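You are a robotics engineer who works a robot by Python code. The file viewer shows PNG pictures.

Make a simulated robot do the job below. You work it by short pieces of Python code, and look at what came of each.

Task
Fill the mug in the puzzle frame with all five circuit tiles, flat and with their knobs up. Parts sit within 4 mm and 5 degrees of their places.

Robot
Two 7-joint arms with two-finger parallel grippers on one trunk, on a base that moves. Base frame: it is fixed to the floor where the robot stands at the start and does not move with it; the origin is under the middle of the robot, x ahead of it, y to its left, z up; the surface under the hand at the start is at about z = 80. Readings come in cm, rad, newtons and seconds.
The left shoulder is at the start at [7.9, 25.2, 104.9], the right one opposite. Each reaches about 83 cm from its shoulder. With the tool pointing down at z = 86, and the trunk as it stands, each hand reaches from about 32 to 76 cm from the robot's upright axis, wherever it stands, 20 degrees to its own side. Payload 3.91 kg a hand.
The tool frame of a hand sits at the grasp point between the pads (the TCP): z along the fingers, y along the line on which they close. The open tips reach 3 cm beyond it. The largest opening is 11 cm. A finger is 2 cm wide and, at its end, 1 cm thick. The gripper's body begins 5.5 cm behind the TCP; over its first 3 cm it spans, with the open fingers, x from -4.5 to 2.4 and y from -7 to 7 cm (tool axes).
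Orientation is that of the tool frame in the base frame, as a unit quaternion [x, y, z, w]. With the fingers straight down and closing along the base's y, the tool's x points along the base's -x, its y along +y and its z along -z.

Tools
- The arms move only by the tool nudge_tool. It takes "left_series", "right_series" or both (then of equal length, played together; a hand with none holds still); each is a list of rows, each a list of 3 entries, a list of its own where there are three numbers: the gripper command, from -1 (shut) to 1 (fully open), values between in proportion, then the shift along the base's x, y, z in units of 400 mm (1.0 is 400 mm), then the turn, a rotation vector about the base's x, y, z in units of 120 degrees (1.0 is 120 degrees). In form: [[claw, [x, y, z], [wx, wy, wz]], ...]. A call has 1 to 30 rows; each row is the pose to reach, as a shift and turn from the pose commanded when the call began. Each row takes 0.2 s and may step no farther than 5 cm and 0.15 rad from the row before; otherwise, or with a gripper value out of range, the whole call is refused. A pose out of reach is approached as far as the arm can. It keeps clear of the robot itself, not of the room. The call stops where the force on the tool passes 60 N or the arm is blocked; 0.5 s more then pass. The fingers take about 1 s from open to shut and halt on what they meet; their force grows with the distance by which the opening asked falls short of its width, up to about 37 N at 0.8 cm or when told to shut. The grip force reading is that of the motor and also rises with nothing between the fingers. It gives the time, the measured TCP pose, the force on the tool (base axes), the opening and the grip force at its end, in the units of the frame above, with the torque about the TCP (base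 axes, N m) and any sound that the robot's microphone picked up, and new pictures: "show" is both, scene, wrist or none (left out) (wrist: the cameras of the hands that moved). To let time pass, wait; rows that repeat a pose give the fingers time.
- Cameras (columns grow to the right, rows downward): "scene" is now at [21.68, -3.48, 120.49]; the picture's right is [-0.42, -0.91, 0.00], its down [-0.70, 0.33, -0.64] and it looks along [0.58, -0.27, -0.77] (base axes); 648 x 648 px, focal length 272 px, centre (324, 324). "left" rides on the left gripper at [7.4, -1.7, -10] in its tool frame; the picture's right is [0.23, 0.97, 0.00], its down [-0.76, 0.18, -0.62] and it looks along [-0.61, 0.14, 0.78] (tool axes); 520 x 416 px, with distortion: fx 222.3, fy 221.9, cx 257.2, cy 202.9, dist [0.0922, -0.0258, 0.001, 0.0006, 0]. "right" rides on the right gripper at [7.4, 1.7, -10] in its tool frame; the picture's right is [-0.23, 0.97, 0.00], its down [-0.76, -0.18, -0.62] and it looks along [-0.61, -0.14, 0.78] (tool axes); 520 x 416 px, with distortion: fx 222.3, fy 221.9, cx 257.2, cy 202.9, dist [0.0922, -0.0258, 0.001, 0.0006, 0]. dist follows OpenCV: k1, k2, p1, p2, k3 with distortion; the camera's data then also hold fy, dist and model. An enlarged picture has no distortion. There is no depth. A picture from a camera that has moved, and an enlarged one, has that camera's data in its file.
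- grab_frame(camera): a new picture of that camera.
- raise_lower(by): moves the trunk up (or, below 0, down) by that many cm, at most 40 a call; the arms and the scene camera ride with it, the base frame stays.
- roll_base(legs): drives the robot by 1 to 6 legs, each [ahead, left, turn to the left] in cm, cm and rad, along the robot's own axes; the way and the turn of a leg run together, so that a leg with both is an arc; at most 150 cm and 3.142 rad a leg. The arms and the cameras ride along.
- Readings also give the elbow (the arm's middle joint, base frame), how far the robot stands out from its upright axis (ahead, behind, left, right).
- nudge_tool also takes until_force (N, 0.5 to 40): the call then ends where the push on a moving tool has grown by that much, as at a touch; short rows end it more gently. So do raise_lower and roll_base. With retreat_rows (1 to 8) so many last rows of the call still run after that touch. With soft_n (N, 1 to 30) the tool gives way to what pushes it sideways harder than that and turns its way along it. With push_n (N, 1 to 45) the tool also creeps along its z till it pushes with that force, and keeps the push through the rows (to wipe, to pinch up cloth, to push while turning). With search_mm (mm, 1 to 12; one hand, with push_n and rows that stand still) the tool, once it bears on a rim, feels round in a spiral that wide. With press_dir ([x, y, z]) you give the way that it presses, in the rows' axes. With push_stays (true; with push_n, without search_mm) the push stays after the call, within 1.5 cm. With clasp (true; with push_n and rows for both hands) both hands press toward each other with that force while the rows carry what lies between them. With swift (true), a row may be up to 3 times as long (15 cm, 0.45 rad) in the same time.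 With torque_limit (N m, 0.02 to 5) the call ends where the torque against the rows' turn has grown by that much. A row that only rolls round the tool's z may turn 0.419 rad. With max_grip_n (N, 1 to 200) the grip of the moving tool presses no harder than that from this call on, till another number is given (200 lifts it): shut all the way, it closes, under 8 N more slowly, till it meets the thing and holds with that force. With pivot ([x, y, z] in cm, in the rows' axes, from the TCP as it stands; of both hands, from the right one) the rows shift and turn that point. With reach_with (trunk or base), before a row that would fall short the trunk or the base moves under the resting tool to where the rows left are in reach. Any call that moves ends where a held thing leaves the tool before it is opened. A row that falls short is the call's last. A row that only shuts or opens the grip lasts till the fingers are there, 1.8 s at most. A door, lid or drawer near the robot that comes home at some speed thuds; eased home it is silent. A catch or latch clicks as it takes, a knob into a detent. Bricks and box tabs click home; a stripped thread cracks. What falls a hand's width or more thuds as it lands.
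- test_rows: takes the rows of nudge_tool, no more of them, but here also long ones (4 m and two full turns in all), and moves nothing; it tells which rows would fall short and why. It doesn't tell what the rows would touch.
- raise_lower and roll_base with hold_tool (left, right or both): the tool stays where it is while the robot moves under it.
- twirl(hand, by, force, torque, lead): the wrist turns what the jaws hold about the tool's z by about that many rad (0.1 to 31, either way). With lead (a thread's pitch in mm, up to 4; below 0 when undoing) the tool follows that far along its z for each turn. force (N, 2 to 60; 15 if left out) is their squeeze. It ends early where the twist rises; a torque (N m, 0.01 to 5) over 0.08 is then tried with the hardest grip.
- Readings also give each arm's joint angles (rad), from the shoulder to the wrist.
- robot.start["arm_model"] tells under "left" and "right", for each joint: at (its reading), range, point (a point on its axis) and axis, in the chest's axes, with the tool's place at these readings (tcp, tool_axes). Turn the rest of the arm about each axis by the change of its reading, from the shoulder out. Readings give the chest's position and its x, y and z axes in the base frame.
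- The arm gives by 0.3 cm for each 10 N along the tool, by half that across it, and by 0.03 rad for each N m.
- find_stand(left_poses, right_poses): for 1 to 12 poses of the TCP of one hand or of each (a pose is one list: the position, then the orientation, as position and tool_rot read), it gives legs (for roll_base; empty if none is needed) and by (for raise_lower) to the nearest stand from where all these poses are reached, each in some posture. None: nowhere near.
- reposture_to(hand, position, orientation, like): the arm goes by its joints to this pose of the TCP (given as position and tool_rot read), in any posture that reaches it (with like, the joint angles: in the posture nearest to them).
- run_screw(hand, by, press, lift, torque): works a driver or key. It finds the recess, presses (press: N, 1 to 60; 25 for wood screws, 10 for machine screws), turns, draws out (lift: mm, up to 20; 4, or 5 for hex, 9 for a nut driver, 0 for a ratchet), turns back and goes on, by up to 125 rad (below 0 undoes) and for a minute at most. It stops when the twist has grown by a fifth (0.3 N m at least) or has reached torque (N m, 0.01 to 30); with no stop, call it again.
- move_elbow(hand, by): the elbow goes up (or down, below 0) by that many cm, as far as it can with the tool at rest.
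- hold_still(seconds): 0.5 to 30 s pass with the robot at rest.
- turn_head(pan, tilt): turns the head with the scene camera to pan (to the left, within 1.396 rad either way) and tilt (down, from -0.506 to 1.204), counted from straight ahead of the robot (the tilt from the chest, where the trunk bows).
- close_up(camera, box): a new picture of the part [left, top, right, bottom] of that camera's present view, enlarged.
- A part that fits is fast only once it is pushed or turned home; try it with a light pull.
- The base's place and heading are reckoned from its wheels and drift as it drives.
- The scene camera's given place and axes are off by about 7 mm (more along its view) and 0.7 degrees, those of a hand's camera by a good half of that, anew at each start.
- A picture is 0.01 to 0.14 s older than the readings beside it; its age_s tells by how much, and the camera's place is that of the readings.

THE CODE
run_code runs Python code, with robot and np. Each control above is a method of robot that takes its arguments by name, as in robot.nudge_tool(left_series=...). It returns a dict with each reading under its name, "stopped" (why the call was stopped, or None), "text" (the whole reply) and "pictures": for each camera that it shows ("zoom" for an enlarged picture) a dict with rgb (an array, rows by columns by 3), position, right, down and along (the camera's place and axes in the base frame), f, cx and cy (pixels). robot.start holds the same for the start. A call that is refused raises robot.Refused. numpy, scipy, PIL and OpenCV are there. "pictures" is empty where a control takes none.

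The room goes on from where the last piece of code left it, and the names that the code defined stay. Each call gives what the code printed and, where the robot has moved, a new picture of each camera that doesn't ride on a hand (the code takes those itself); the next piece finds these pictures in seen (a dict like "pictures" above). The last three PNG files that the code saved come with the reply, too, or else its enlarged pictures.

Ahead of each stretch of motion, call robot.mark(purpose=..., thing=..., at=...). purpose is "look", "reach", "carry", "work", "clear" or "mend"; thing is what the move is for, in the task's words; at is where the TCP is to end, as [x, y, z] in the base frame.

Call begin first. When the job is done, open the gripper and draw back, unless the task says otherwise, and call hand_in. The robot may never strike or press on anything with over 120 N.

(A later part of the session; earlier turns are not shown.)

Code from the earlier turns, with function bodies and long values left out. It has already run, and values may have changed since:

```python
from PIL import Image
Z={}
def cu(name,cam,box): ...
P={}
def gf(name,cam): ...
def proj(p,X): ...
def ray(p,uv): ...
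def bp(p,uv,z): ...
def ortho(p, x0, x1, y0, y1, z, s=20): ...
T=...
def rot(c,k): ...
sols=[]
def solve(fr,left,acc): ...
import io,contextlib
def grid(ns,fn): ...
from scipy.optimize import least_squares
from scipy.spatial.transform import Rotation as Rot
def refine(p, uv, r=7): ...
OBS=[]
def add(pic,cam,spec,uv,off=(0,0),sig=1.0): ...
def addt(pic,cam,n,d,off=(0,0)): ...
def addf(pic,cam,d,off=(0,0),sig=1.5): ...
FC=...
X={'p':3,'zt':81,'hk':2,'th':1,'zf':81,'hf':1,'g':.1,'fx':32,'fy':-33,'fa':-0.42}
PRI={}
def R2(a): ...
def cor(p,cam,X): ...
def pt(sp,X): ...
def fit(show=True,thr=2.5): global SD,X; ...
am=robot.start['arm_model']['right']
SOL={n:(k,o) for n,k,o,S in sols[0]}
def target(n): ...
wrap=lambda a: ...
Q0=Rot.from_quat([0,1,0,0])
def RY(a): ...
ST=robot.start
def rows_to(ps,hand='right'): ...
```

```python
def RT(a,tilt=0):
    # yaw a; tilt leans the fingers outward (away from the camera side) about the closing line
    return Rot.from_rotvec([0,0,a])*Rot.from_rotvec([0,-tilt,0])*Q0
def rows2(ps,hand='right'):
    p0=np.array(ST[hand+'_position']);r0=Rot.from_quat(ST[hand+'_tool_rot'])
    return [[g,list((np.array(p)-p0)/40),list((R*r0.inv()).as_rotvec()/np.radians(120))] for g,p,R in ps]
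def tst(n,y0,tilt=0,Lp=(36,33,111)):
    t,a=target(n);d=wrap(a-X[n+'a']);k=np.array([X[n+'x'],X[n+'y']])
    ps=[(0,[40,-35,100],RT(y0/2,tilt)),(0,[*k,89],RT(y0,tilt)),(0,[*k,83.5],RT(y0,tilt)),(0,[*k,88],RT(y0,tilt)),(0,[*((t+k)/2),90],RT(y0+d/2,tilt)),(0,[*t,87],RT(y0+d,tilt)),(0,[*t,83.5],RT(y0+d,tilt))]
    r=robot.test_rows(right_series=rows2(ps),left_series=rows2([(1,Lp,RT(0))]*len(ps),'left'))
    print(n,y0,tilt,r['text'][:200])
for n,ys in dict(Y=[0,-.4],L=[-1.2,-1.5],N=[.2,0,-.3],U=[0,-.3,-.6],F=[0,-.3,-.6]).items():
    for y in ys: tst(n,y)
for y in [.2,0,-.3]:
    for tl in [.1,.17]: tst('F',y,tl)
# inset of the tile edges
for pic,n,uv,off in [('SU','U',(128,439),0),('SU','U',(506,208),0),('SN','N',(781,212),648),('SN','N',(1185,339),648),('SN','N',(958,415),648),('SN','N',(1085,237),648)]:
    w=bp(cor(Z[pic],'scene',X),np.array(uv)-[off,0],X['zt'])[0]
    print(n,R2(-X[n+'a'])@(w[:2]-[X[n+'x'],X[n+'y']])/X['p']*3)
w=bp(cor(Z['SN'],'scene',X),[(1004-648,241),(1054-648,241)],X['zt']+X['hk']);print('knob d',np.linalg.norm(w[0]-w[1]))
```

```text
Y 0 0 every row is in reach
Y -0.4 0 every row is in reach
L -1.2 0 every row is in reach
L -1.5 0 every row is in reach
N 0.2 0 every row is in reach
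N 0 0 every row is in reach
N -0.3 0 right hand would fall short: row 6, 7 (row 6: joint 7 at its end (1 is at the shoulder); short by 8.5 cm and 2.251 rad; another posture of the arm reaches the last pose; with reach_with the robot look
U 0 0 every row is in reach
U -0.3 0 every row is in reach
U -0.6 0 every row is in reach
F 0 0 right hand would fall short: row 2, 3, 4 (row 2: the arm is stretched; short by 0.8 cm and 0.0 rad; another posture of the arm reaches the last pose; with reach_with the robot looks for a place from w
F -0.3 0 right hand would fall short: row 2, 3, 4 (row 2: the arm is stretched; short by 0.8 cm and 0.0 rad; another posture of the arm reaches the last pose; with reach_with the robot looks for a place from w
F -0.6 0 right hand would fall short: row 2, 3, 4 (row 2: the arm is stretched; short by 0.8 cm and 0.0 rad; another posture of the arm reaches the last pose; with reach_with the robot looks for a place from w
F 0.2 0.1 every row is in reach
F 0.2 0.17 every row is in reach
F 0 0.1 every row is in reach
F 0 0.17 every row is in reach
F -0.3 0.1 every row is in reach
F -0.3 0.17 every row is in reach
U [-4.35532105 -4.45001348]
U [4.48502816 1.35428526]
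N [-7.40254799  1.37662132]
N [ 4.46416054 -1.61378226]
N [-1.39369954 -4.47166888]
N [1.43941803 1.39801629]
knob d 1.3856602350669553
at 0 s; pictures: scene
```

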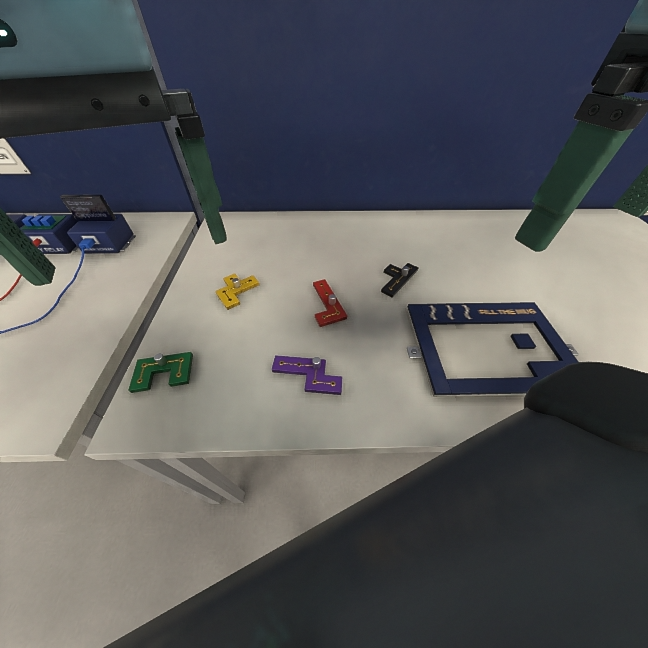

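```python
with contextlib.redirect_stdout(io.StringIO()):
    cu('d1','scene',[0,300,200,500]);cu('d2','scene',[80,90,280,290]);cu('d3','left',[270,80,430,208])
grid(['d1','d2'],'a.png');grid(['d3'],'b.png');Image.fromarray(P['L0']['rgb']).resize((1040,832),Image.LANCZOS).save('c.png')
```

```text
a.png 648 648
b.png 417 520
at 0 s; pictures: a.png, b.png, c.png
```

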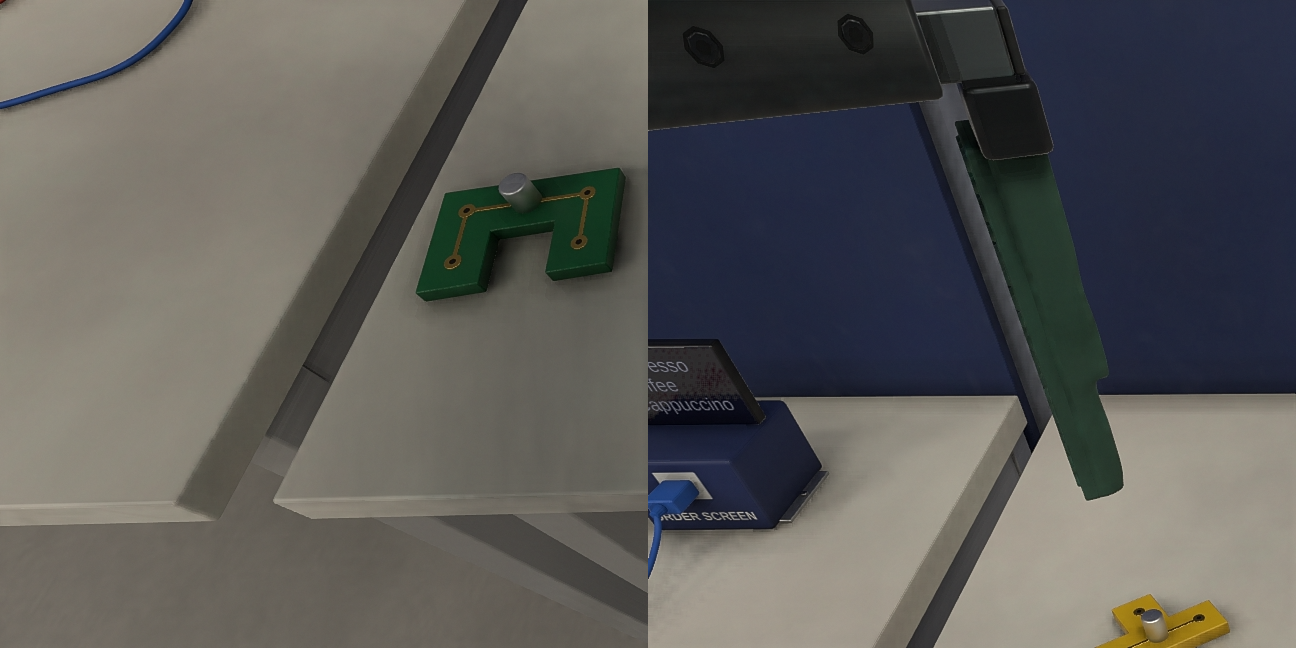

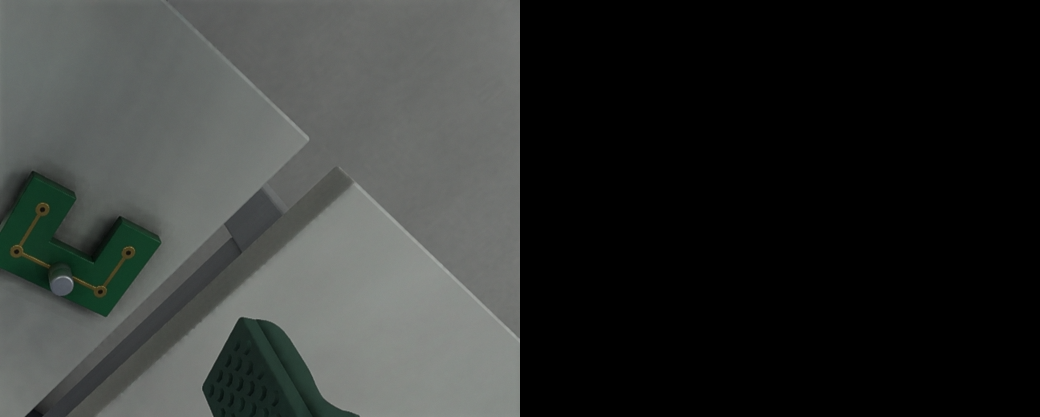

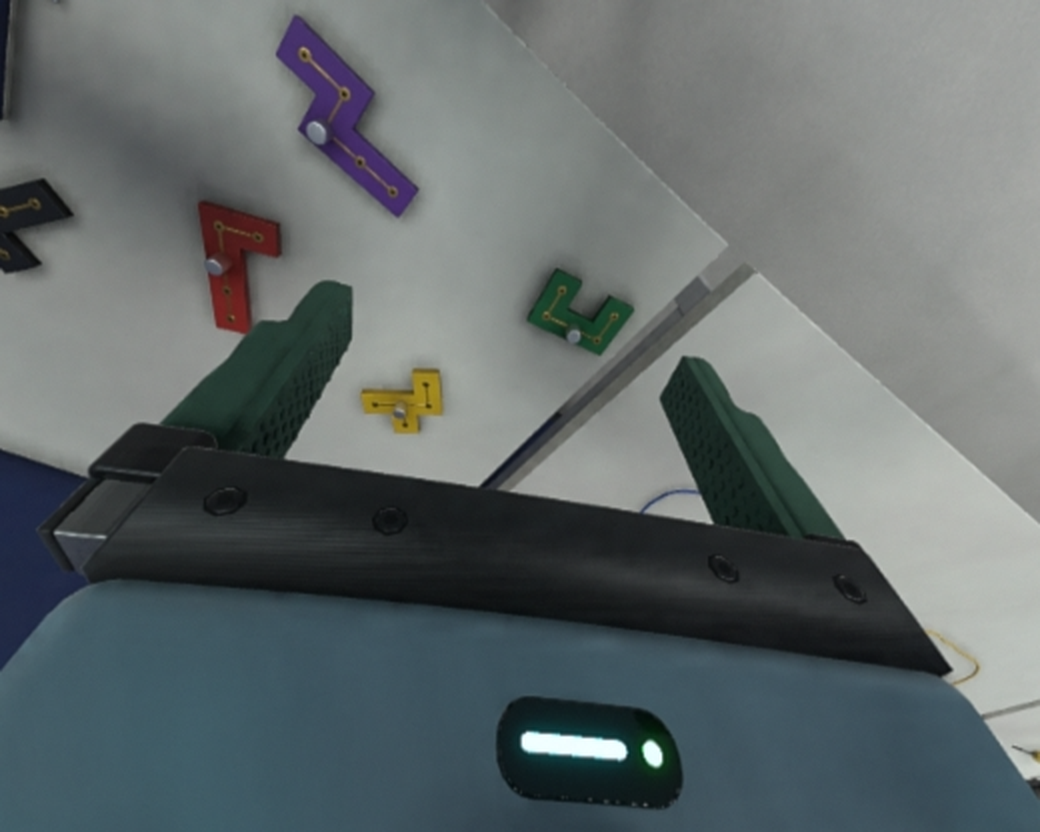

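```python
from scipy.interpolate import BSpline
G=lambda w:-1+2*w/11
YAW={'right':0.,'left':0.}
def pose(hand='right'):
    p=np.array(ST[hand+'_position']);R=Rot.from_quat(ST[hand+'_tool_rot'])
    M=(R*Q0.inv()).as_matrix();a=np.arctan2(-M[0,1],M[1,1]);a=YAW[hand]+wrap(a-YAW[hand])
    return p,R,a
def path(ctrl,R1,g0,g1,hand='right',n=None,vmax=4.2,wmax=.135,turn=(0,1),gwin=(0,.8),dyaw=None):
    # B-spline from the present pose through control points, eased at both ends
    p0,R0,a0=pose(hand)
    C=np.vstack([p0,ctrl]);k=min(2,len(C)-1)
    kn=np.r_[[0]*k,np.linspace(0,1,len(C)-k+1),[1]*k]
    u=np.linspace(0,1,800);Pp=BSpline(kn,C,k)(u)
    L=np.r_[0,np.cumsum(np.linalg.norm(np.diff(Pp,axis=0),axis=1))];f=L/max(L[-1],1e-9) if L[-1]>1e-6 else u
    D=R1*R0.inv();M=D.as_matrix();dy=np.arctan2(M[1,0]-M[0,1],M[0,0]+M[1,1])
    if dyaw is not None: dy=dyaw+wrap(dy-dyaw)
    rest=(Rot.from_rotvec([0,0,-dy])*D).as_rotvec()
    w=np.clip((f-turn[0])/(turn[1]-turn[0]),0,1)
    ang=np.hypot(dy,np.linalg.norm(rest))
    cost=np.r_[0,np.cumsum(np.maximum(np.diff(L)/vmax,np.diff(w)*ang/wmax))]
    if n is None: n=int(np.ceil(cost[-1]+(2 if cost[-1]>2.5 else .5)))
    sp=np.ones(n)
    if n>=5: sp[[0,-1]]=.35;sp[[1,-2]]=.75
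    elif n>=3: sp[[0,-1]]=.6
    cs=np.cumsum(sp)/sp.sum()*cost[-1]
    rows=[]
    for i,c in enumerate(cs):
        ui=np.interp(c,cost,u) if i<n-1 else 1.
        p=BSpline(kn,C,k)(ui);wi=np.interp(ui,u,w);fi=np.interp(ui,u,f)
        rv=(Rot.from_rotvec([0,0,dy*wi])*Rot.from_rotvec(rest*wi)).as_rotvec()
        g=g0+(g1-g0)*np.clip((fi-gwin[0])/(gwin[1]-gwin[0]),0,1)
        rows.append([float(g),[float(x) for x in (p-p0)/40],[float(x) for x in rv/np.radians(120)]])
    return rows
def go(rows,left=None,**kw):
    global ST
    a=dict(right_series=rows,**kw)
    if left is not None: a['left_series']=left
    YAW['right']=pose()[2]+rows[-1][2][2]*np.radians(120)
    ST=robot.nudge_tool(**a)
    p,R,y=pose();YAW['right']=y
    print('t',ST['time'],'stopped',ST['stopped'],'pos',p,'yaw %.4f'%y,'z-axis',R.as_matrix()[:,2].round(4),'F',ST['right_wrist_force'],'Tq',ST['right_ft_torque'],'open',ST['right_opening'],'grip',ST['right_gripper_force'],'q',ST['right_joint angles'],'elbow',ST['right_elbow'])
    for l in ST['text'].split('\n'):
        if any(w in l.lower() for w in ['sound','short','heard','mean','thud']): print(l)
    return ST
k=np.array([X['Yx'],X['Yy']])
rows=path([[*(k+[-3,1]),100],[*k,89]],RT(-.2),1,G(3.6))
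lrows=path([[36,33,111]],RT(0),1,1,'left',n=len(rows))
print(len(rows),robot.test_rows(right_series=rows,left_series=lrows)['text'])
robot.mark(purpose='reach',thing='black circuit tile',at=[*map(float,k),89.])
go(rows,lrows)
print(ST['text'])
gf('R1','right')
```

```text
12 every row is in reach
t 3.1 stopped None pos [ 57.86 -40.74  88.83] yaw -0.1963 z-axis [-0.0022 -0.0018 -1.    ] F [0.2, 0.0, -0.9] Tq [0.02, 0.01, 0.02] open 3.61 grip 0.1 q [2.274, 0.981, -1.67, 1.426, -1.501, 1.588, -2.505] elbow [28.58, -50.94, 107.17]
time: 3.1
left_position: [36.08, 32.88, 111.01]
left_tool_rot: [0.0, 1.0, 0.0, 0.0]
left_wrist_force: [0.8, -0.1, 0.6]
left_ft_torque: [0.02, 0.01, 0.03]
left_opening: 11.01
left_gripper_force: 0.1
left_joint angles: [2.866, 1.169, -1.56, 2.051, 2.171, -2.011, 1.021]
left_elbow: [19.83, 54.69, 115.41]
right_position: [57.86, -40.74, 88.83]
right_tool_rot: [0.098, 0.995, -0.001, -0.001]
right_wrist_force: [0.2, 0.0, -0.9]
right_ft_torque: [0.02, 0.01, 0.02]
right_opening: 3.61
right_gripper_force: 0.1
right_joint angles: [2.274, 0.981, -1.67, 1.426, -1.501, 1.588, -2.505]
right_elbow: [28.58, -50.94, 107.17]
left joints allow a turn about the tool's z of: [4.014, -1.92]
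right joints allow a turn about the tool's z of: [5.411, -0.349]
trunk travel left (down, up): [-31.0, 20.4]
robot x, y, heading: [0.14, -0.03, 0.001]
stands out: [62.8, 31.4, 61.4, 57.8]
chest position: [6.11, 0.01, 106.06]
chest axes: [[0.8383, 0.0, -0.5451], [0.0, 1.0, 0.0], [0.5451, 0.0, 0.8383]]
head pan, tilt: [-0.438, 0.876]
R1 {'position': array([ 50.89, -37.7 ,  98.86]), 'right': array([ 4.126e-01,  9.109e-01, -2.000e-04]), 'down': array([ 0.7138, -0.3232,  0.6213]), 'along': array([ 0.5659, -0.2564, -0.7835]), 'f': 222.3, 'cx': 257.2, 'cy': 202.9, 'fy': 221.9, 'dist': array([ 0.0922, -0.0258,  0.001 ,  0.0006,  0.    ]), 'model': 'radial', 'age_s': 0.042}
at 3 s; pictures: scene, R1.png
```

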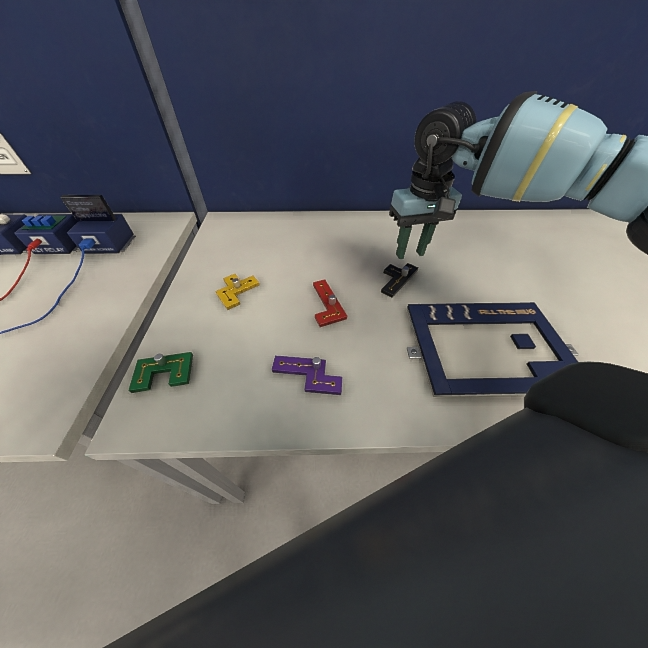

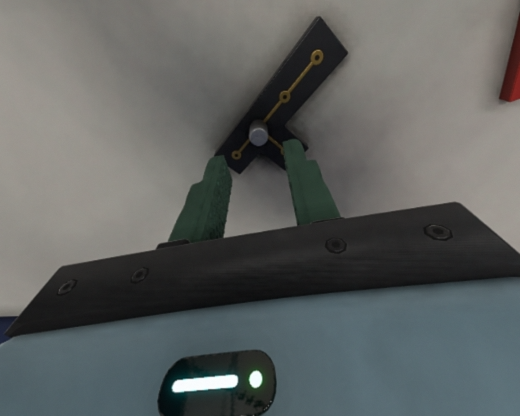

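```python
def q_cu(name,cam,c,h):
    with contextlib.redirect_stdout(io.StringIO()):
        w=h*(1.25 if cam!='scene' else 1)
        return cu(name,cam,[c[0]-w,c[1]-h,c[0]+w,c[1]+h])
q_cu('Y1','right',(280,100),90);q_cu('Y1b','right',(262,160),45);q_cu('S1','scene',(410,255),54)
grid(['Y1','Y1b'],'a.png');grid(['S1'],'b.png')
c=cor(Z['Y1'],'right',X)
for cell in T['Y']: print(cell,proj(c,pt(('t','Y',*cell,'t' if cell!=(0,0) else 'k'),X)).round(1))
```

```text
a.png 417 520
b.png 648 648
(0, 0) [[213.6 293.2]]
(1, 0) [[162.7 333.5]]
(-1, 0) [[272.5 204.9]]
(-2, 0) [[342.5 123.1]]
(0, 1) [[274.4 324.3]]
at 3 s; pictures: S1.png, a.png, b.png
```

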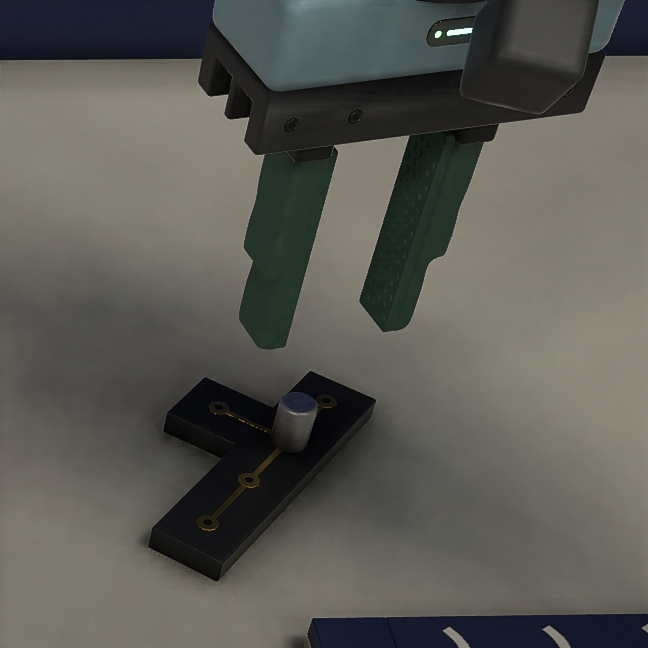

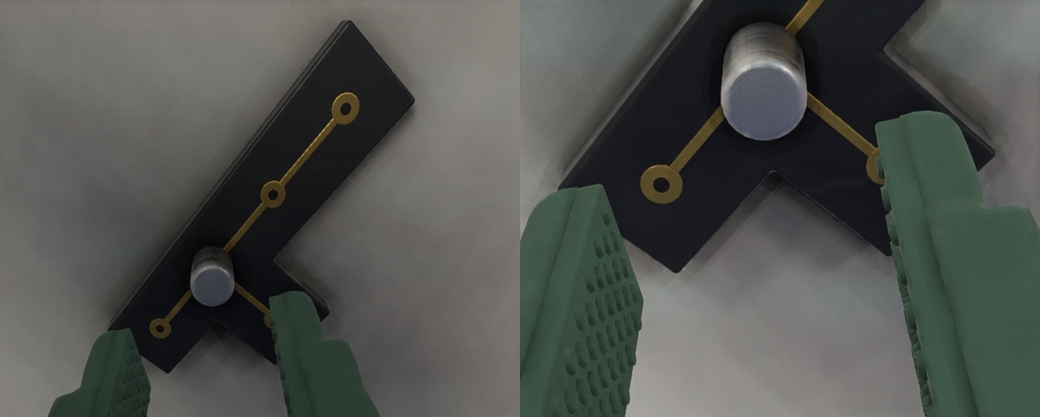

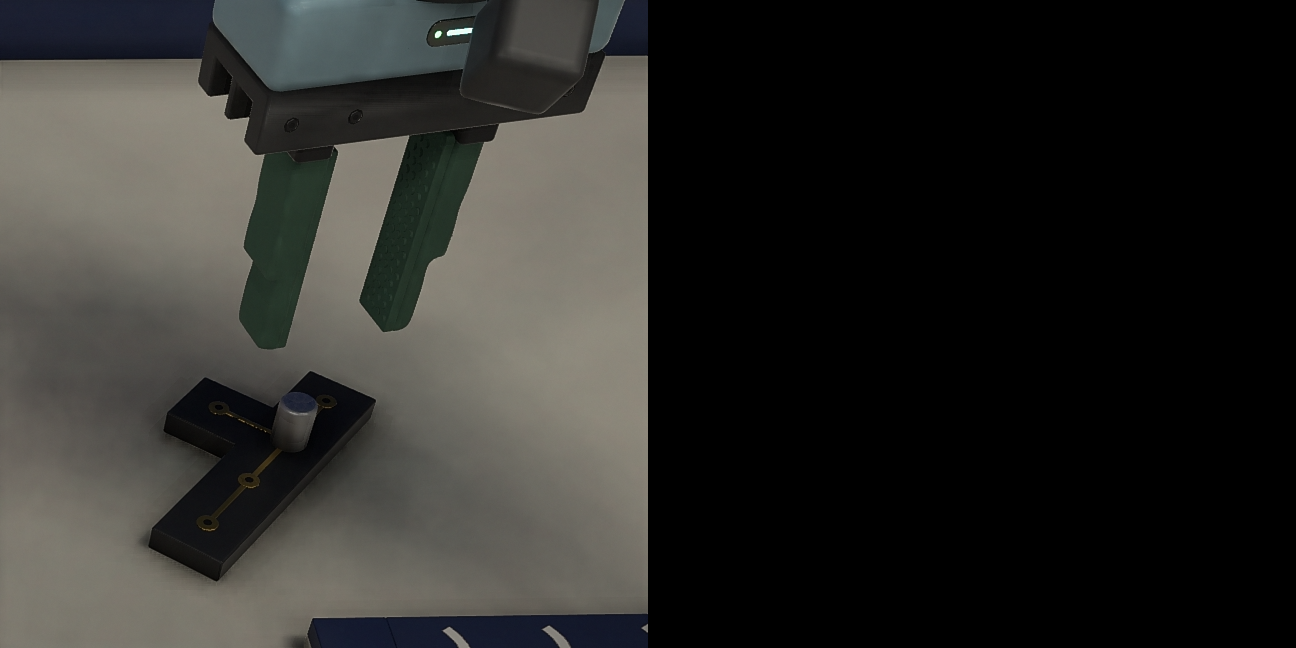

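```python
_pt=pt
def pt(sp,X):
    if sp[0]=='g':
        _,p,M,op,sx,sy=sp
        return np.array(p)+np.array(M)@np.array([sx*X['fw']+X['fxo'],sy*(op/2+X['fo']),X['fz']])
    return _pt(sp,X)
X.update(fw=1.,fo=0.,fz=3.,fxo=0.);PRI.update(fw=(1,.15),fo=(0,.1),fz=(3,.1),fxo=(0,.03))
def gsp(S,sx,sy): return ('g',tuple(S['right_position']),Rot.from_quat(S['right_tool_rot']).as_matrix(),S['right_opening'],sx,sy)
addt('Y1','right','Y',{(1,0):(160.5,328),(-1,0):(273,194),(-2,0):(345.5,108.5),'k':(212.5,285)})
add('Y1b','right',('t','Y',1,0,'t'),(661,184),(520,0),2)
add('Y1b','right',('t','Y',0,0,'k'),(764,98),(520,0),3)
add('Y1b','right',gsp(ST,1,-1),(601,184),(520,0),4);add('Y1b','right',gsp(ST,-1,-1),(643,297),(520,0),4);add('Y1b','right',gsp(ST,1,1),(876,124),(520,0),4)
add('S1','scene',gsp(ST,1,-1),(384,332),sig=2.5);add('S1','scene',gsp(ST,-1,-1),(360,301),sig=2.5);add('S1','scene',gsp(ST,1,1),(286,346),sig=2.5)
S0=robot.start
add('Rframe','right',gsp(S0,1,-1),(211,308),sig=2);add('Rframe','right',gsp(S0,-1,-1),(237,355),sig=2)
add('Rtiles','right',gsp(S0,1,1),(327,94),sig=2);add('Rtiles','right',gsp(S0,-1,1),(327,148),sig=2)
fit()
```

```text
rms 0.4131741770936074
p 2.999±0.007; zt 80.827±0.116; hk 1.674±0.024; th 0.978±0.125; zf 81.153±0.136; hf 0.740±0.038; g 0.019±0.007; fx 33.449±0.069; fy -32.762±0.046; fa -1.984±0.002; Ux 55.623±0.111; Uy 10.756±0.094; Ua -1.820±0.003; Fx 69.452±0.112; Fy -5.282±0.068; Fa -1.375±0.005; Lx 56.353±0.073; Ly -21.657±0.044; La -1.628±0.003; Nx 43.980±0.076; Ny -12.665±0.054; Na -2.104±0.003; Yx 57.647±0.055; Yy -40.486±0.033; Ya -1.122±0.003; scene0 -0.064±0.077; scene1 0.290±0.106; scene2 -0.100±0.128; scene3 0.009±0.001; scene4 0.003±0.001; scene5 -0.004±0.001; left0 -0.127±0.120; left1 -0.137±0.150; left2 -0.261±0.126; left3 0.007±0.003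; left4 -0.002±0.002; left5 0.003±0.002; right0 0.199±0.026; right1 0.546±0.070; right2 0.559±0.114; right3 -0.000±0.001; right4 -0.003±0.001; right5 0.002±0.001; fw 0.915±0.027; fo 0.071±0.031; fz 3.000±0.093; fxo 0.003±0.030
at 3 s; pictures: none, as the robot has not moved
```

```python
ZG=84.15
def grasp(n,yaw,thing,tilt=0,dz=0):
    R=RT(yaw,tilt)
    tip=np.array([X[n+'x'],X[n+'y'],ZG-3+dz]);p=tip-3*R.as_matrix()[:,2]
    rows=path([p],R,G(3.6),G(3.6),vmax=2.0)
    rows.append([-1.,rows[-1][1],rows[-1][2]])
    robot.mark(purpose='reach',thing=thing,at=[float(v) for v in p])
    go(rows)
grasp('Y',-.2,'black circuit tile')
gf('R2','right');q_cu('Y2','right',(280,130),100);q_cu('S2','scene',(405,270),54)
```

```text
t 4.8 stopped None pos [ 57.38 -40.4   84.3 ] yaw -0.2043 z-axis [-2.e-03  2.e-04 -1.e+00] F [-0.4, -0.3, -0.2] Tq [0.02, 0.01, 0.0] open 0.01 grip 29.0 q [2.189, 0.986, -1.682, 1.443, -1.536, 1.499, -2.485] elbow [28.85, -51.24, 105.53]
R2 {'position': array([ 50.68, -37.35,  94.13]), 'right': array([ 0.4178,  0.9085, -0.0011]), 'down': array([ 0.7124, -0.3269,  0.621 ]), 'along': array([ 0.5638, -0.2602, -0.7838]), 'f': 222.3, 'cx': 257.2, 'cy': 202.9, 'fy': 221.9, 'dist': array([ 0.0922, -0.0258,  0.001 ,  0.0006,  0.    ]), 'model': 'radial', 'age_s': 0.046}
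at 5 s; pictures: scene, R2.png, Y2.png, S2.png
```

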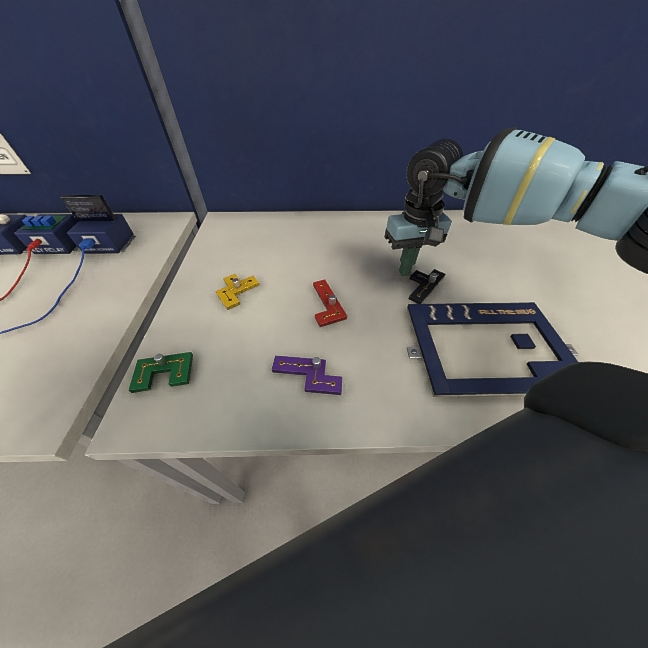

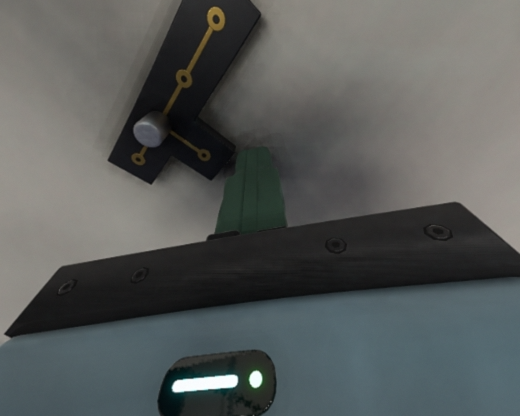

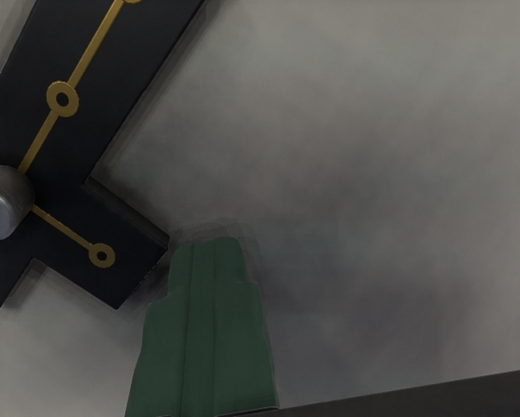

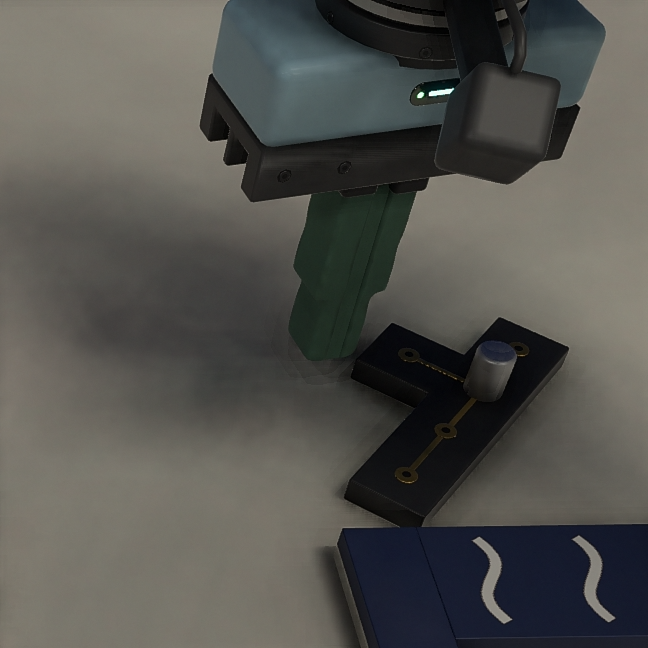

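```python
print(ST['text'])
q_cu('Y2b','right',(180,95),95)
grid(['Y2b'],'a.png')
c=cor(Z['S2'],'scene',X)
print(bp(c,[(406,474),(446,430),(409,355),(518,349)],X['zt']),bp(c,[(496,351)],X['zt']+X['hk']))
```

```text
time: 4.8
left_position: [36.08, 32.87, 111.03]
left_tool_rot: [0.0, 1.0, 0.0, 0.0]
left_wrist_force: [0.6, 0.5, 0.3]
left_ft_torque: [-0.01, 0.0, 0.0]
left_opening: 11.01
left_gripper_force: 0.1
left_joint angles: [2.864, 1.169, -1.559, 2.049, 2.171, -2.011, 1.023]
left_elbow: [19.83, 54.69, 115.41]
right_position: [57.38, -40.4, 84.3]
right_tool_rot: [0.102, 0.995, 0.0, -0.001]
right_wrist_force: [-0.4, -0.3, -0.2]
right_ft_torque: [0.02, 0.01, 0.0]
right_opening: 0.01
right_gripper_force: 29.0
right_joint angles: [2.189, 0.986, -1.682, 1.443, -1.536, 1.499, -2.485]
right_elbow: [28.85, -51.24, 105.53]
right joints allow a turn about the tool's z of: [5.411, -0.524]
trunk travel left (down, up): [-31.0, 20.4]
robot x, y, heading: [0.14, -0.03, 0.001]
stands out: [62.6, 31.4, 61.4, 58.0]
chest position: [6.1, 0.01, 106.06]
chest axes: [[0.8384, 0.0, -0.5451], [0.0, 1.0, 0.0], [0.5451, 0.0, 0.8384]]
head pan, tilt: [-0.438, 0.876]
a.png 417 520
[[ 50.75724609 -39.240673    80.82687091]
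 [ 52.00875563 -41.99221262  80.82687091]
 [ 55.96326008 -43.4157451   80.82687091]
 [ 54.51819492 -47.39581597  80.82687091]] [[ 53.36478861 -44.73057768  82.50097019]]
at 5 s; pictures: Y2b.png, a.png
```

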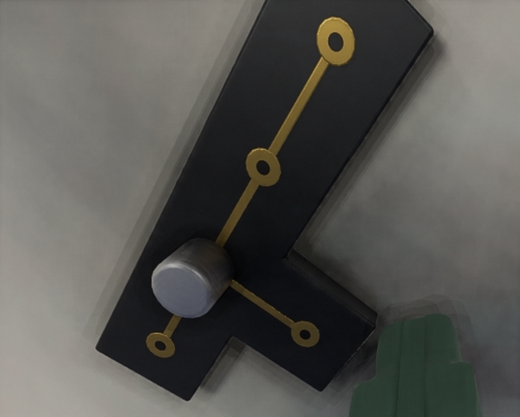

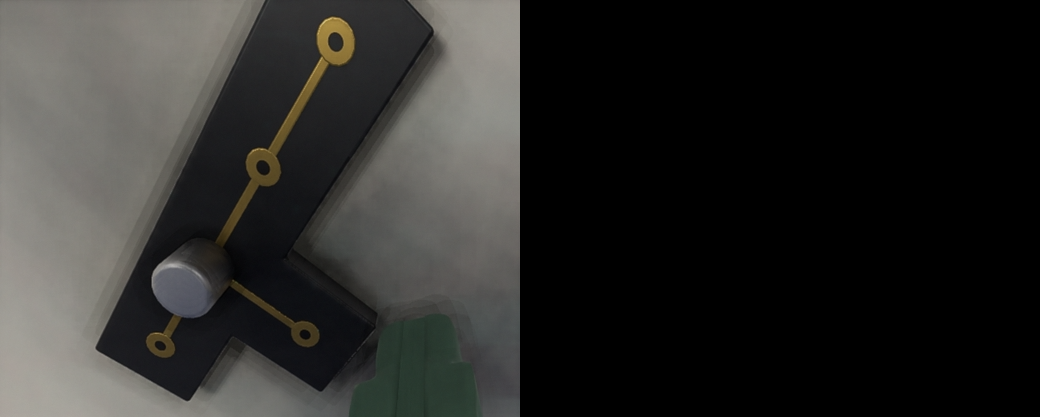

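```python
X.update(Y2x=53.3,Y2y=-44.7,Y2a=-1.14)
addt('S2','scene','Y2',{(-2,0):(406,474),(-1,0):(446,430),(0,1):(409,355),(1,0):(518,349),'k':(496,351)})
for k_,uv in {(-2,0):(335.5,41.5),(-1,0):(263,167.5),(0,1):(305,334),(1,0):(160.5,344.5)}.items(): add('Y2b','right',('t','Y2',*k_,'t'),uv,sig=2)
add('Y2b','right',('t','Y2',0,0,'k'),(182,289),sig=3)
fit()
k=np.array([X['Y2x'],X['Y2y']]);p0=pose()[0]
rows=path([[p0[0],p0[1],88.3],[*k,88.3],[*k,ZG-.05]],RT(-.2),-1,G(3.6),vmax=1.6,gwin=(.1,.5))
print(len(rows),[np.round(np.array(r[1])*40+p0,2) for r in rows])
robot.mark(purpose='mend',thing='black circuit tile',at=[*map(float,k),ZG])
go(rows)
q_cu('Y3','right',(262,140),60);q_cu('S3','scene',(428,280),54)
```

```text
rms 0.4262984050339816
p 2.999±0.006; zt 80.844±0.114; hk 1.678±0.023; th 0.977±0.125; zf 81.144±0.132; hf 0.743±0.038; g 0.019±0.007; fx 33.442±0.067; fy -32.764±0.046; fa -1.984±0.002; Ux 55.611±0.110; Uy 10.758±0.075; Ua -1.820±0.003; Fx 69.436±0.109; Fy -5.280±0.056; Fa -1.375±0.005; Lx 56.334±0.072; Ly -21.652±0.040; La -1.628±0.003; Nx 43.965±0.075; Ny -12.661±0.046; Na -2.104±0.003; Yx 57.634±0.055; Yy -40.478±0.032; Ya -1.122±0.003; scene0 -0.043±0.075; scene1 0.292±0.104; scene2 -0.109±0.120; scene3 0.009±0.001; scene4 0.003±0.001; scene5 -0.003±0.001; left0 -0.129±0.114; left1 -0.138±0.149; left2 -0.281±0.122; left3 0.007±0.003; left4 -0.002±0.002; left5 0.003±0.002; right0 0.199±0.025; right1 0.553±0.069; right2 0.549±0.110; right3 0.000±0.001; right4 -0.003±0.001; right5 0.002±0.001; fw 0.915±0.027; fo 0.074±0.030; fz 3.002±0.093; fxo 0.003±0.030; Y2x 53.222±0.055; Y2y -44.645±0.038; Y2a -1.137±0.004
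10 [array([ 57.37, -40.41,  84.79]), array([ 57.28, -40.5 ,  85.84]), array([ 56.93, -40.85,  87.15]), array([ 56.2 , -41.6 ,  88.06]), array([ 55.24, -42.58,  88.3 ]), array([ 54.29, -43.55,  87.97]), array([ 53.62, -44.24,  86.97]), array([ 53.31, -44.56,  85.64]), array([ 53.23, -44.64,  84.59]), array([ 53.22, -44.65,  84.1 ])]
t 7.3 stopped None pos [ 53.38 -44.72  83.96] yaw -0.2043 z-axis [ 0.  0. -1.] F [-0.7, -1.0, 0.0] Tq [0.02, 0.01, -0.03] open 3.62 grip 0.0 q [2.199, 1.15, -1.695, 1.567, -1.548, 1.494, -2.525] elbow [24.3, -54.6, 105.35]
at 7 s; pictures: scene, Y3.png, S3.png
```

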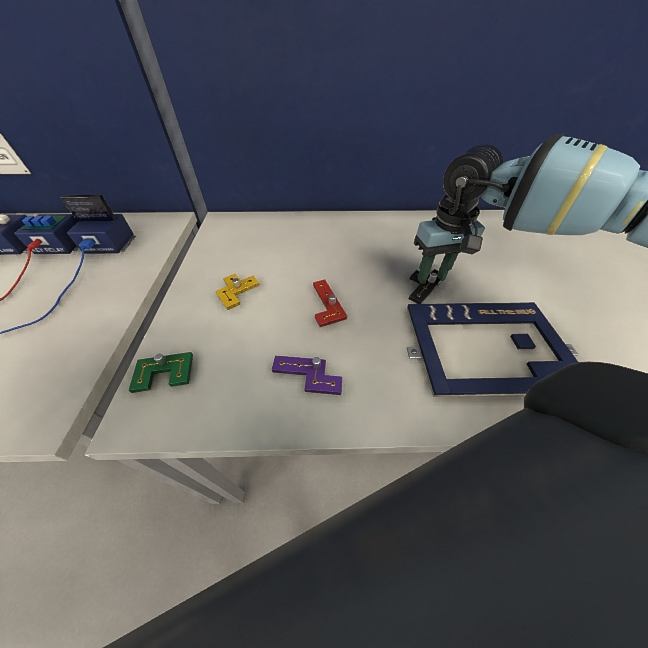

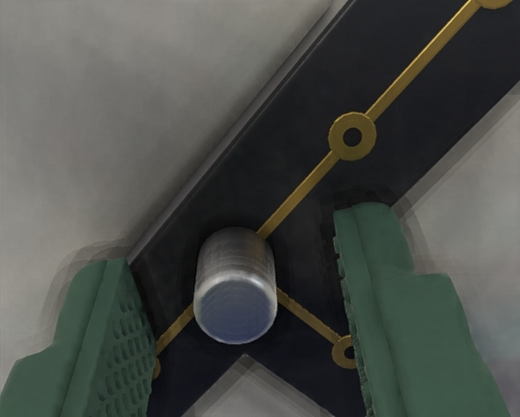

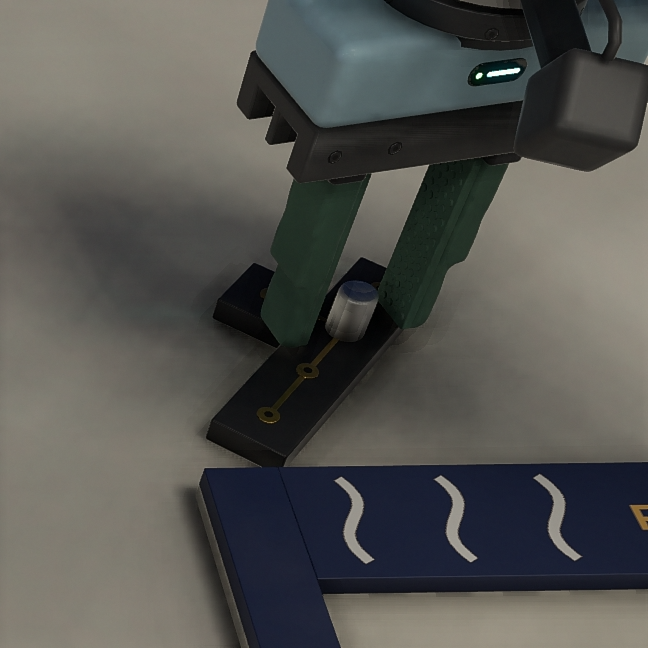

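```python
robot.mark(purpose='mend',thing='black circuit tile',at=list(map(float,pose()[0])))
go([[-1.,[0,0,0],[0,0,0]]],max_grip_n=15)
gf('R4','right');q_cu('Y4','right',(290,100),100);q_cu('S4','scene',(428,280),54)
```

```text
t 9.2 stopped None pos [ 53.37 -44.73  83.94] yaw -0.1964 z-axis [ 2.e-04  2.e-03 -1.e+00] F [1.0, -0.3, 0.3] Tq [0.01, 0.04, -0.03] open 1.31 grip 10.5 q [2.199, 1.15, -1.695, 1.567, -1.548, 1.494, -2.531] elbow [24.3, -54.6, 105.35]
left_mean force: [0.12, 0.0, -0.01]
right_mean force: [-0.17, -0.04, 0.08]
R4 {'position': array([ 46.56, -41.6 ,  94.02]), 'right': array([4.128e-01, 9.108e-01, 4.000e-04]), 'down': array([ 0.7124, -0.3232,  0.6229]), 'along': array([ 0.5675, -0.2569, -0.7823]), 'f': 222.3, 'cx': 257.2, 'cy': 202.9, 'fy': 221.9, 'dist': array([ 0.0922, -0.0258,  0.001 ,  0.0006,  0.    ]), 'model': 'radial', 'age_s': 0.045}
at 9 s; pictures: scene, R4.png, Y4.png, S4.png
```

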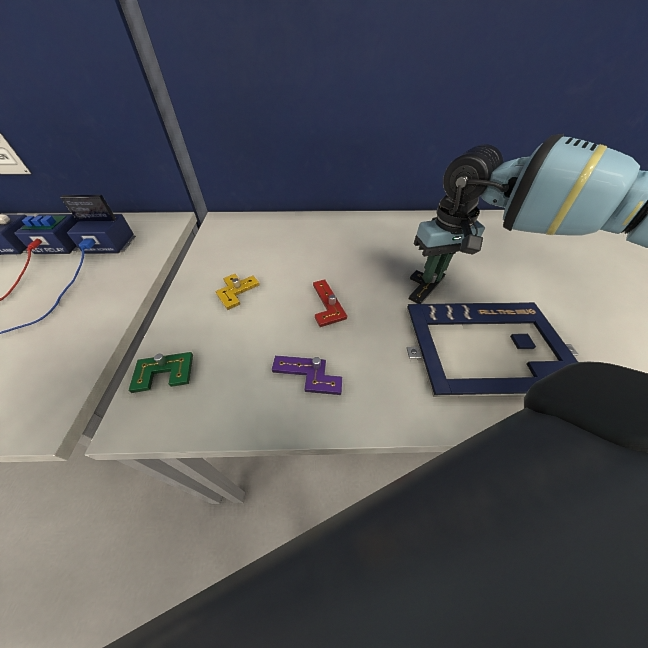

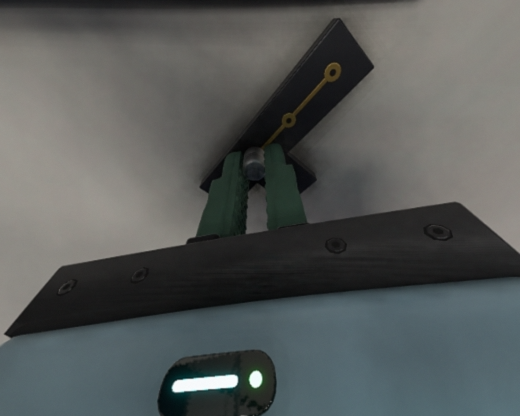

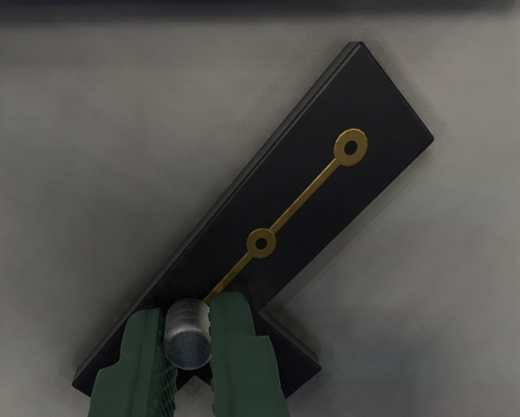

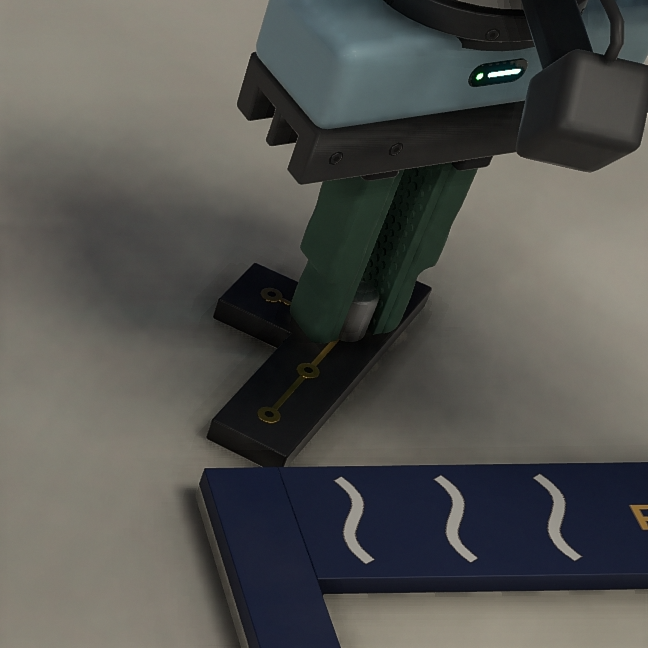

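```python
HOLD={}
def set_hold(src):
    p,R,y=pose()
    Rt=Rot.from_rotvec([0,0,X[src+'a']]);pt_=np.array([X[src+'x'],X[src+'y'],X['zt']])
    HOLD.update(R=R.inv()*Rt,p=R.inv().apply(pt_-p),yaw=y,a=X[src+'a'])
    print('tile in tool',HOLD['p'].round(3))
def tool_for(n,ztop):
    t,a=target(n)
    R=Rot.from_rotvec([0,0,a])*HOLD['R'].inv()
    return np.r_[t,ztop]-R.apply(HOLD['p']),R
def carry(n,thing,zc=90.5,dyaw=None,ztop=82.75,turn=(.08,.92),via=None,do=True):
    p0=pose()[0];p1,R1=tool_for(n,ztop)
    rows=path([[p0[0],p0[1],zc]]+([via] if via is not None else [])+[[p1[0],p1[1],zc],p1],R1,-1,-1,vmax=3.6,turn=turn,dyaw=dyaw)
    txt=robot.test_rows(right_series=rows)['text'];print(len(rows),txt,p1)
    print([tuple(np.round(np.r_[np.array(r[1])*40+p0,r[2][2]*2.094],1).tolist()) for r in rows])
    if do and 'every row' in txt:
        robot.mark(purpose='carry',thing=thing,at=[float(v) for v in p1]);go(rows)
set_hold('Y2')
carry('Y','black circuit tile')
gf('R5','right');q_cu('Y5','right',(260,120),120);q_cu('S5','scene',(490,355),54)
```

```text
tile in tool [0.161 0.048 3.096]
11 every row is in reach [ 29.86306196 -41.17025439  85.84634357]
[(53.3, -44.7, 85.0, 0.0), (52.4, -44.6, 87.2, -0.0), (49.9, -44.2, 89.1, -0.1), (46.9, -43.8, 90.1, -0.3), (43.8, -43.3, 90.4, -0.4), (40.7, -42.8, 90.5, -0.5), (37.6, -42.3, 90.3, -0.6), (34.5, -41.9, 89.8, -0.7), (31.6, -41.4, 88.7, -0.8), (30.0, -41.2, 86.9, -0.8), (29.9, -41.2, 85.8, -0.8)]
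t 11.8 stopped None pos [ 29.82 -41.14  86.08] yaw -1.0445 z-axis [ 0.0035 -0.002  -1.    ] F [0.7, 0.2, -0.1] Tq [0.01, 0.02, 0.01] open 1.31 grip 14.4 q [2.3, 1.773, -1.698, 2.463, -1.578, 1.607, -1.405] elbow [4.1, -58.4, 104.07]
R5 {'position': array([ 27.6 , -33.74,  95.84]), 'right': array([0.9562, 0.2927, 0.0012]), 'down': array([ 0.2274, -0.7455,  0.6265]), 'along': array([ 0.1843, -0.5988, -0.7794]), 'f': 222.3, 'cx': 257.2, 'cy': 202.9, 'fy': 221.9, 'dist': array([ 0.0922, -0.0258,  0.001 ,  0.0006,  0.    ]), 'model': 'radial', 'age_s': 0.018}
at 12 s; pictures: scene, R5.png, Y5.png, S5.png
```

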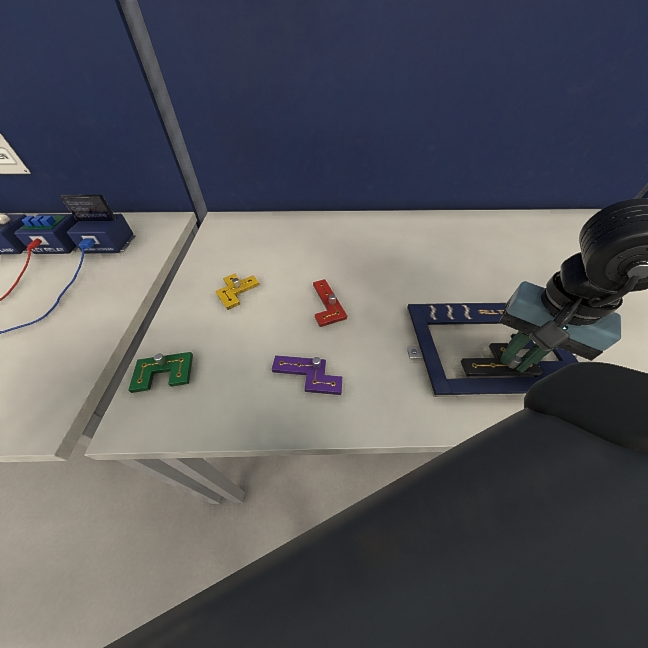

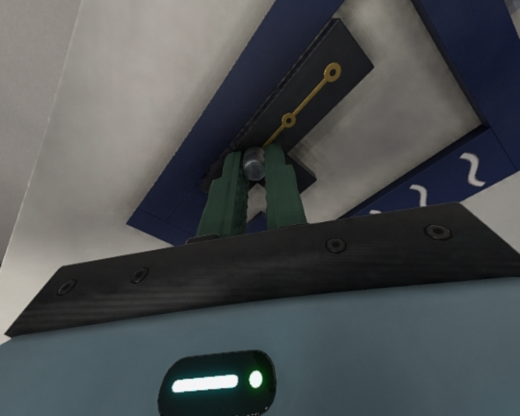

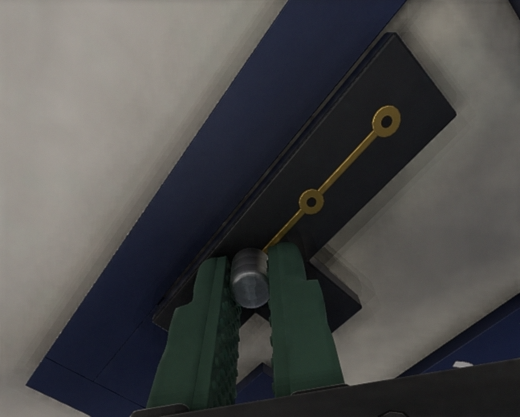

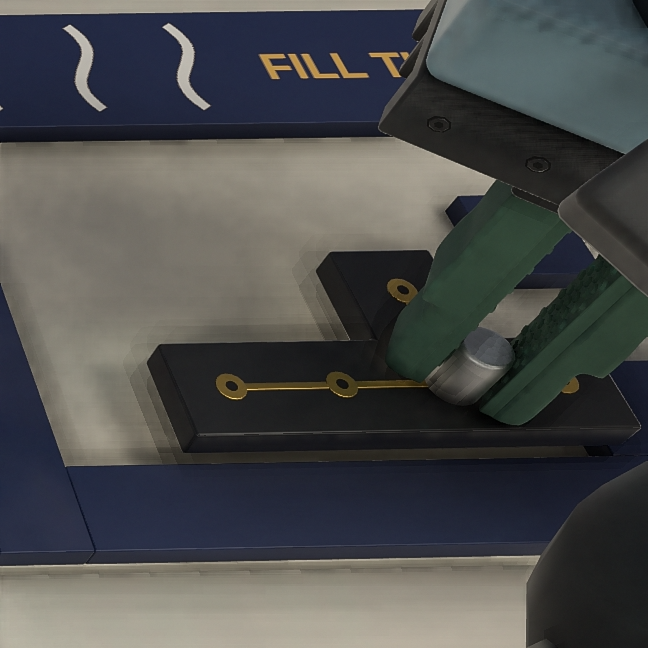

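```python
def fresh():
    global ST
    r=robot.grab_frame(camera='right')
    if 'right_position' in r: ST={**ST,**r}
    else:
        p=r['pictures']['right']
        A=np.stack([p['right'],p['down'],p['along']],1)
        R=Rot.from_matrix(A@CAMR.T);ST=dict(ST);ST['right_tool_rot']=R.as_quat();ST['right_position']=p['position']-R.apply(CAMP)
    return r
r=robot.grab_frame(camera='right');print(r.keys());print(r['text'][:600])
q_cu('Y5a','right',(455,110),60);q_cu('Y5b','right',(165,210),45);q_cu('Y5c','right',(320,70),65);q_cu('Y5d','right',(275,200),40)
grid(['Y5a','Y5b','Y5c','Y5d'],'a.png')
```

```text
dict_keys(['stopped', 'text', 'taken', 'pictures'])
taken
Traceback (most recent call last):
  File "code18", line 12, in <module>
    q_cu('Y5a','right',(455,110),60);q_cu('Y5b','right',(165,210),45);q_cu('Y5c','right',(320,70),65);q_cu('Y5d','right',(275,200),40)
    ~~~~^^^^^^^^^^^^^^^^^^^^^^^^^^^^
  File "code11", line 5, in q_cu
    return cu(name,cam,[c[0]-w,c[1]-h,c[0]+w,c[1]+h])
  File "code1", line 8, in cu
    r=robot.close_up(camera=cam,box=box)
Refused: 530.0 is not a number from 0 to 520
at 12 s; pictures: none, as the robot has not moved
```

```python
def q_cu(name,cam,c,h):
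    W,H=(648,648) if cam=='scene' else (520,416)
    w=h*W/H;cx=min(max(c[0],w),W-w);cy=min(max(c[1],h),H-h)
    with contextlib.redirect_stdout(io.StringIO()):
        return cu(name,cam,[cx-w,cy-h,cx+w,cy+h])
# camera in the tool frame, from the start reading
p_=P['R0'];R_=Rot.from_quat(S0['right_tool_rot'])
CAMP=np.array([7.4,1.7,-10.])
acc=[]
for nm in ['R0']:
    CAMR=R_.inv().as_matrix()@np.stack([p_['right'],p_['down'],p_['along']],1)
    print(R_.inv().apply(p_['position']-np.array(S0['right_position'])),CAMR.round(4))
CAMP=R_.inv().apply(p_['position']-np.array(S0['right_position']))
fresh();print(pose()[0],pose()[2],pose()[1].as_matrix()[:,2])
q_cu('Y5a','right',(455,110),60);q_cu('Y5b','right',(165,210),45);q_cu('Y5c','right',(320,70),65);q_cu('Y5d','right',(275,200),40)
grid(['Y5a','Y5b','Y5c','Y5d'],'a.png')
```

```text
[ 7.47338506  1.68505661 -9.9       ] [[-2.266e-01 -7.628e-01 -6.059e-01]
 [ 9.740e-01 -1.777e-01 -1.405e-01]
 [-6.000e-04 -6.219e-01  7.832e-01]]
[ 29.91517059 -41.10438022  85.9857223 ] -1.0452453606661394 [ 0.00237815 -0.00548486 -0.99998213]
a.png 417 520
at 12 s; pictures: Y5c.png, Y5d.png, a.png
```

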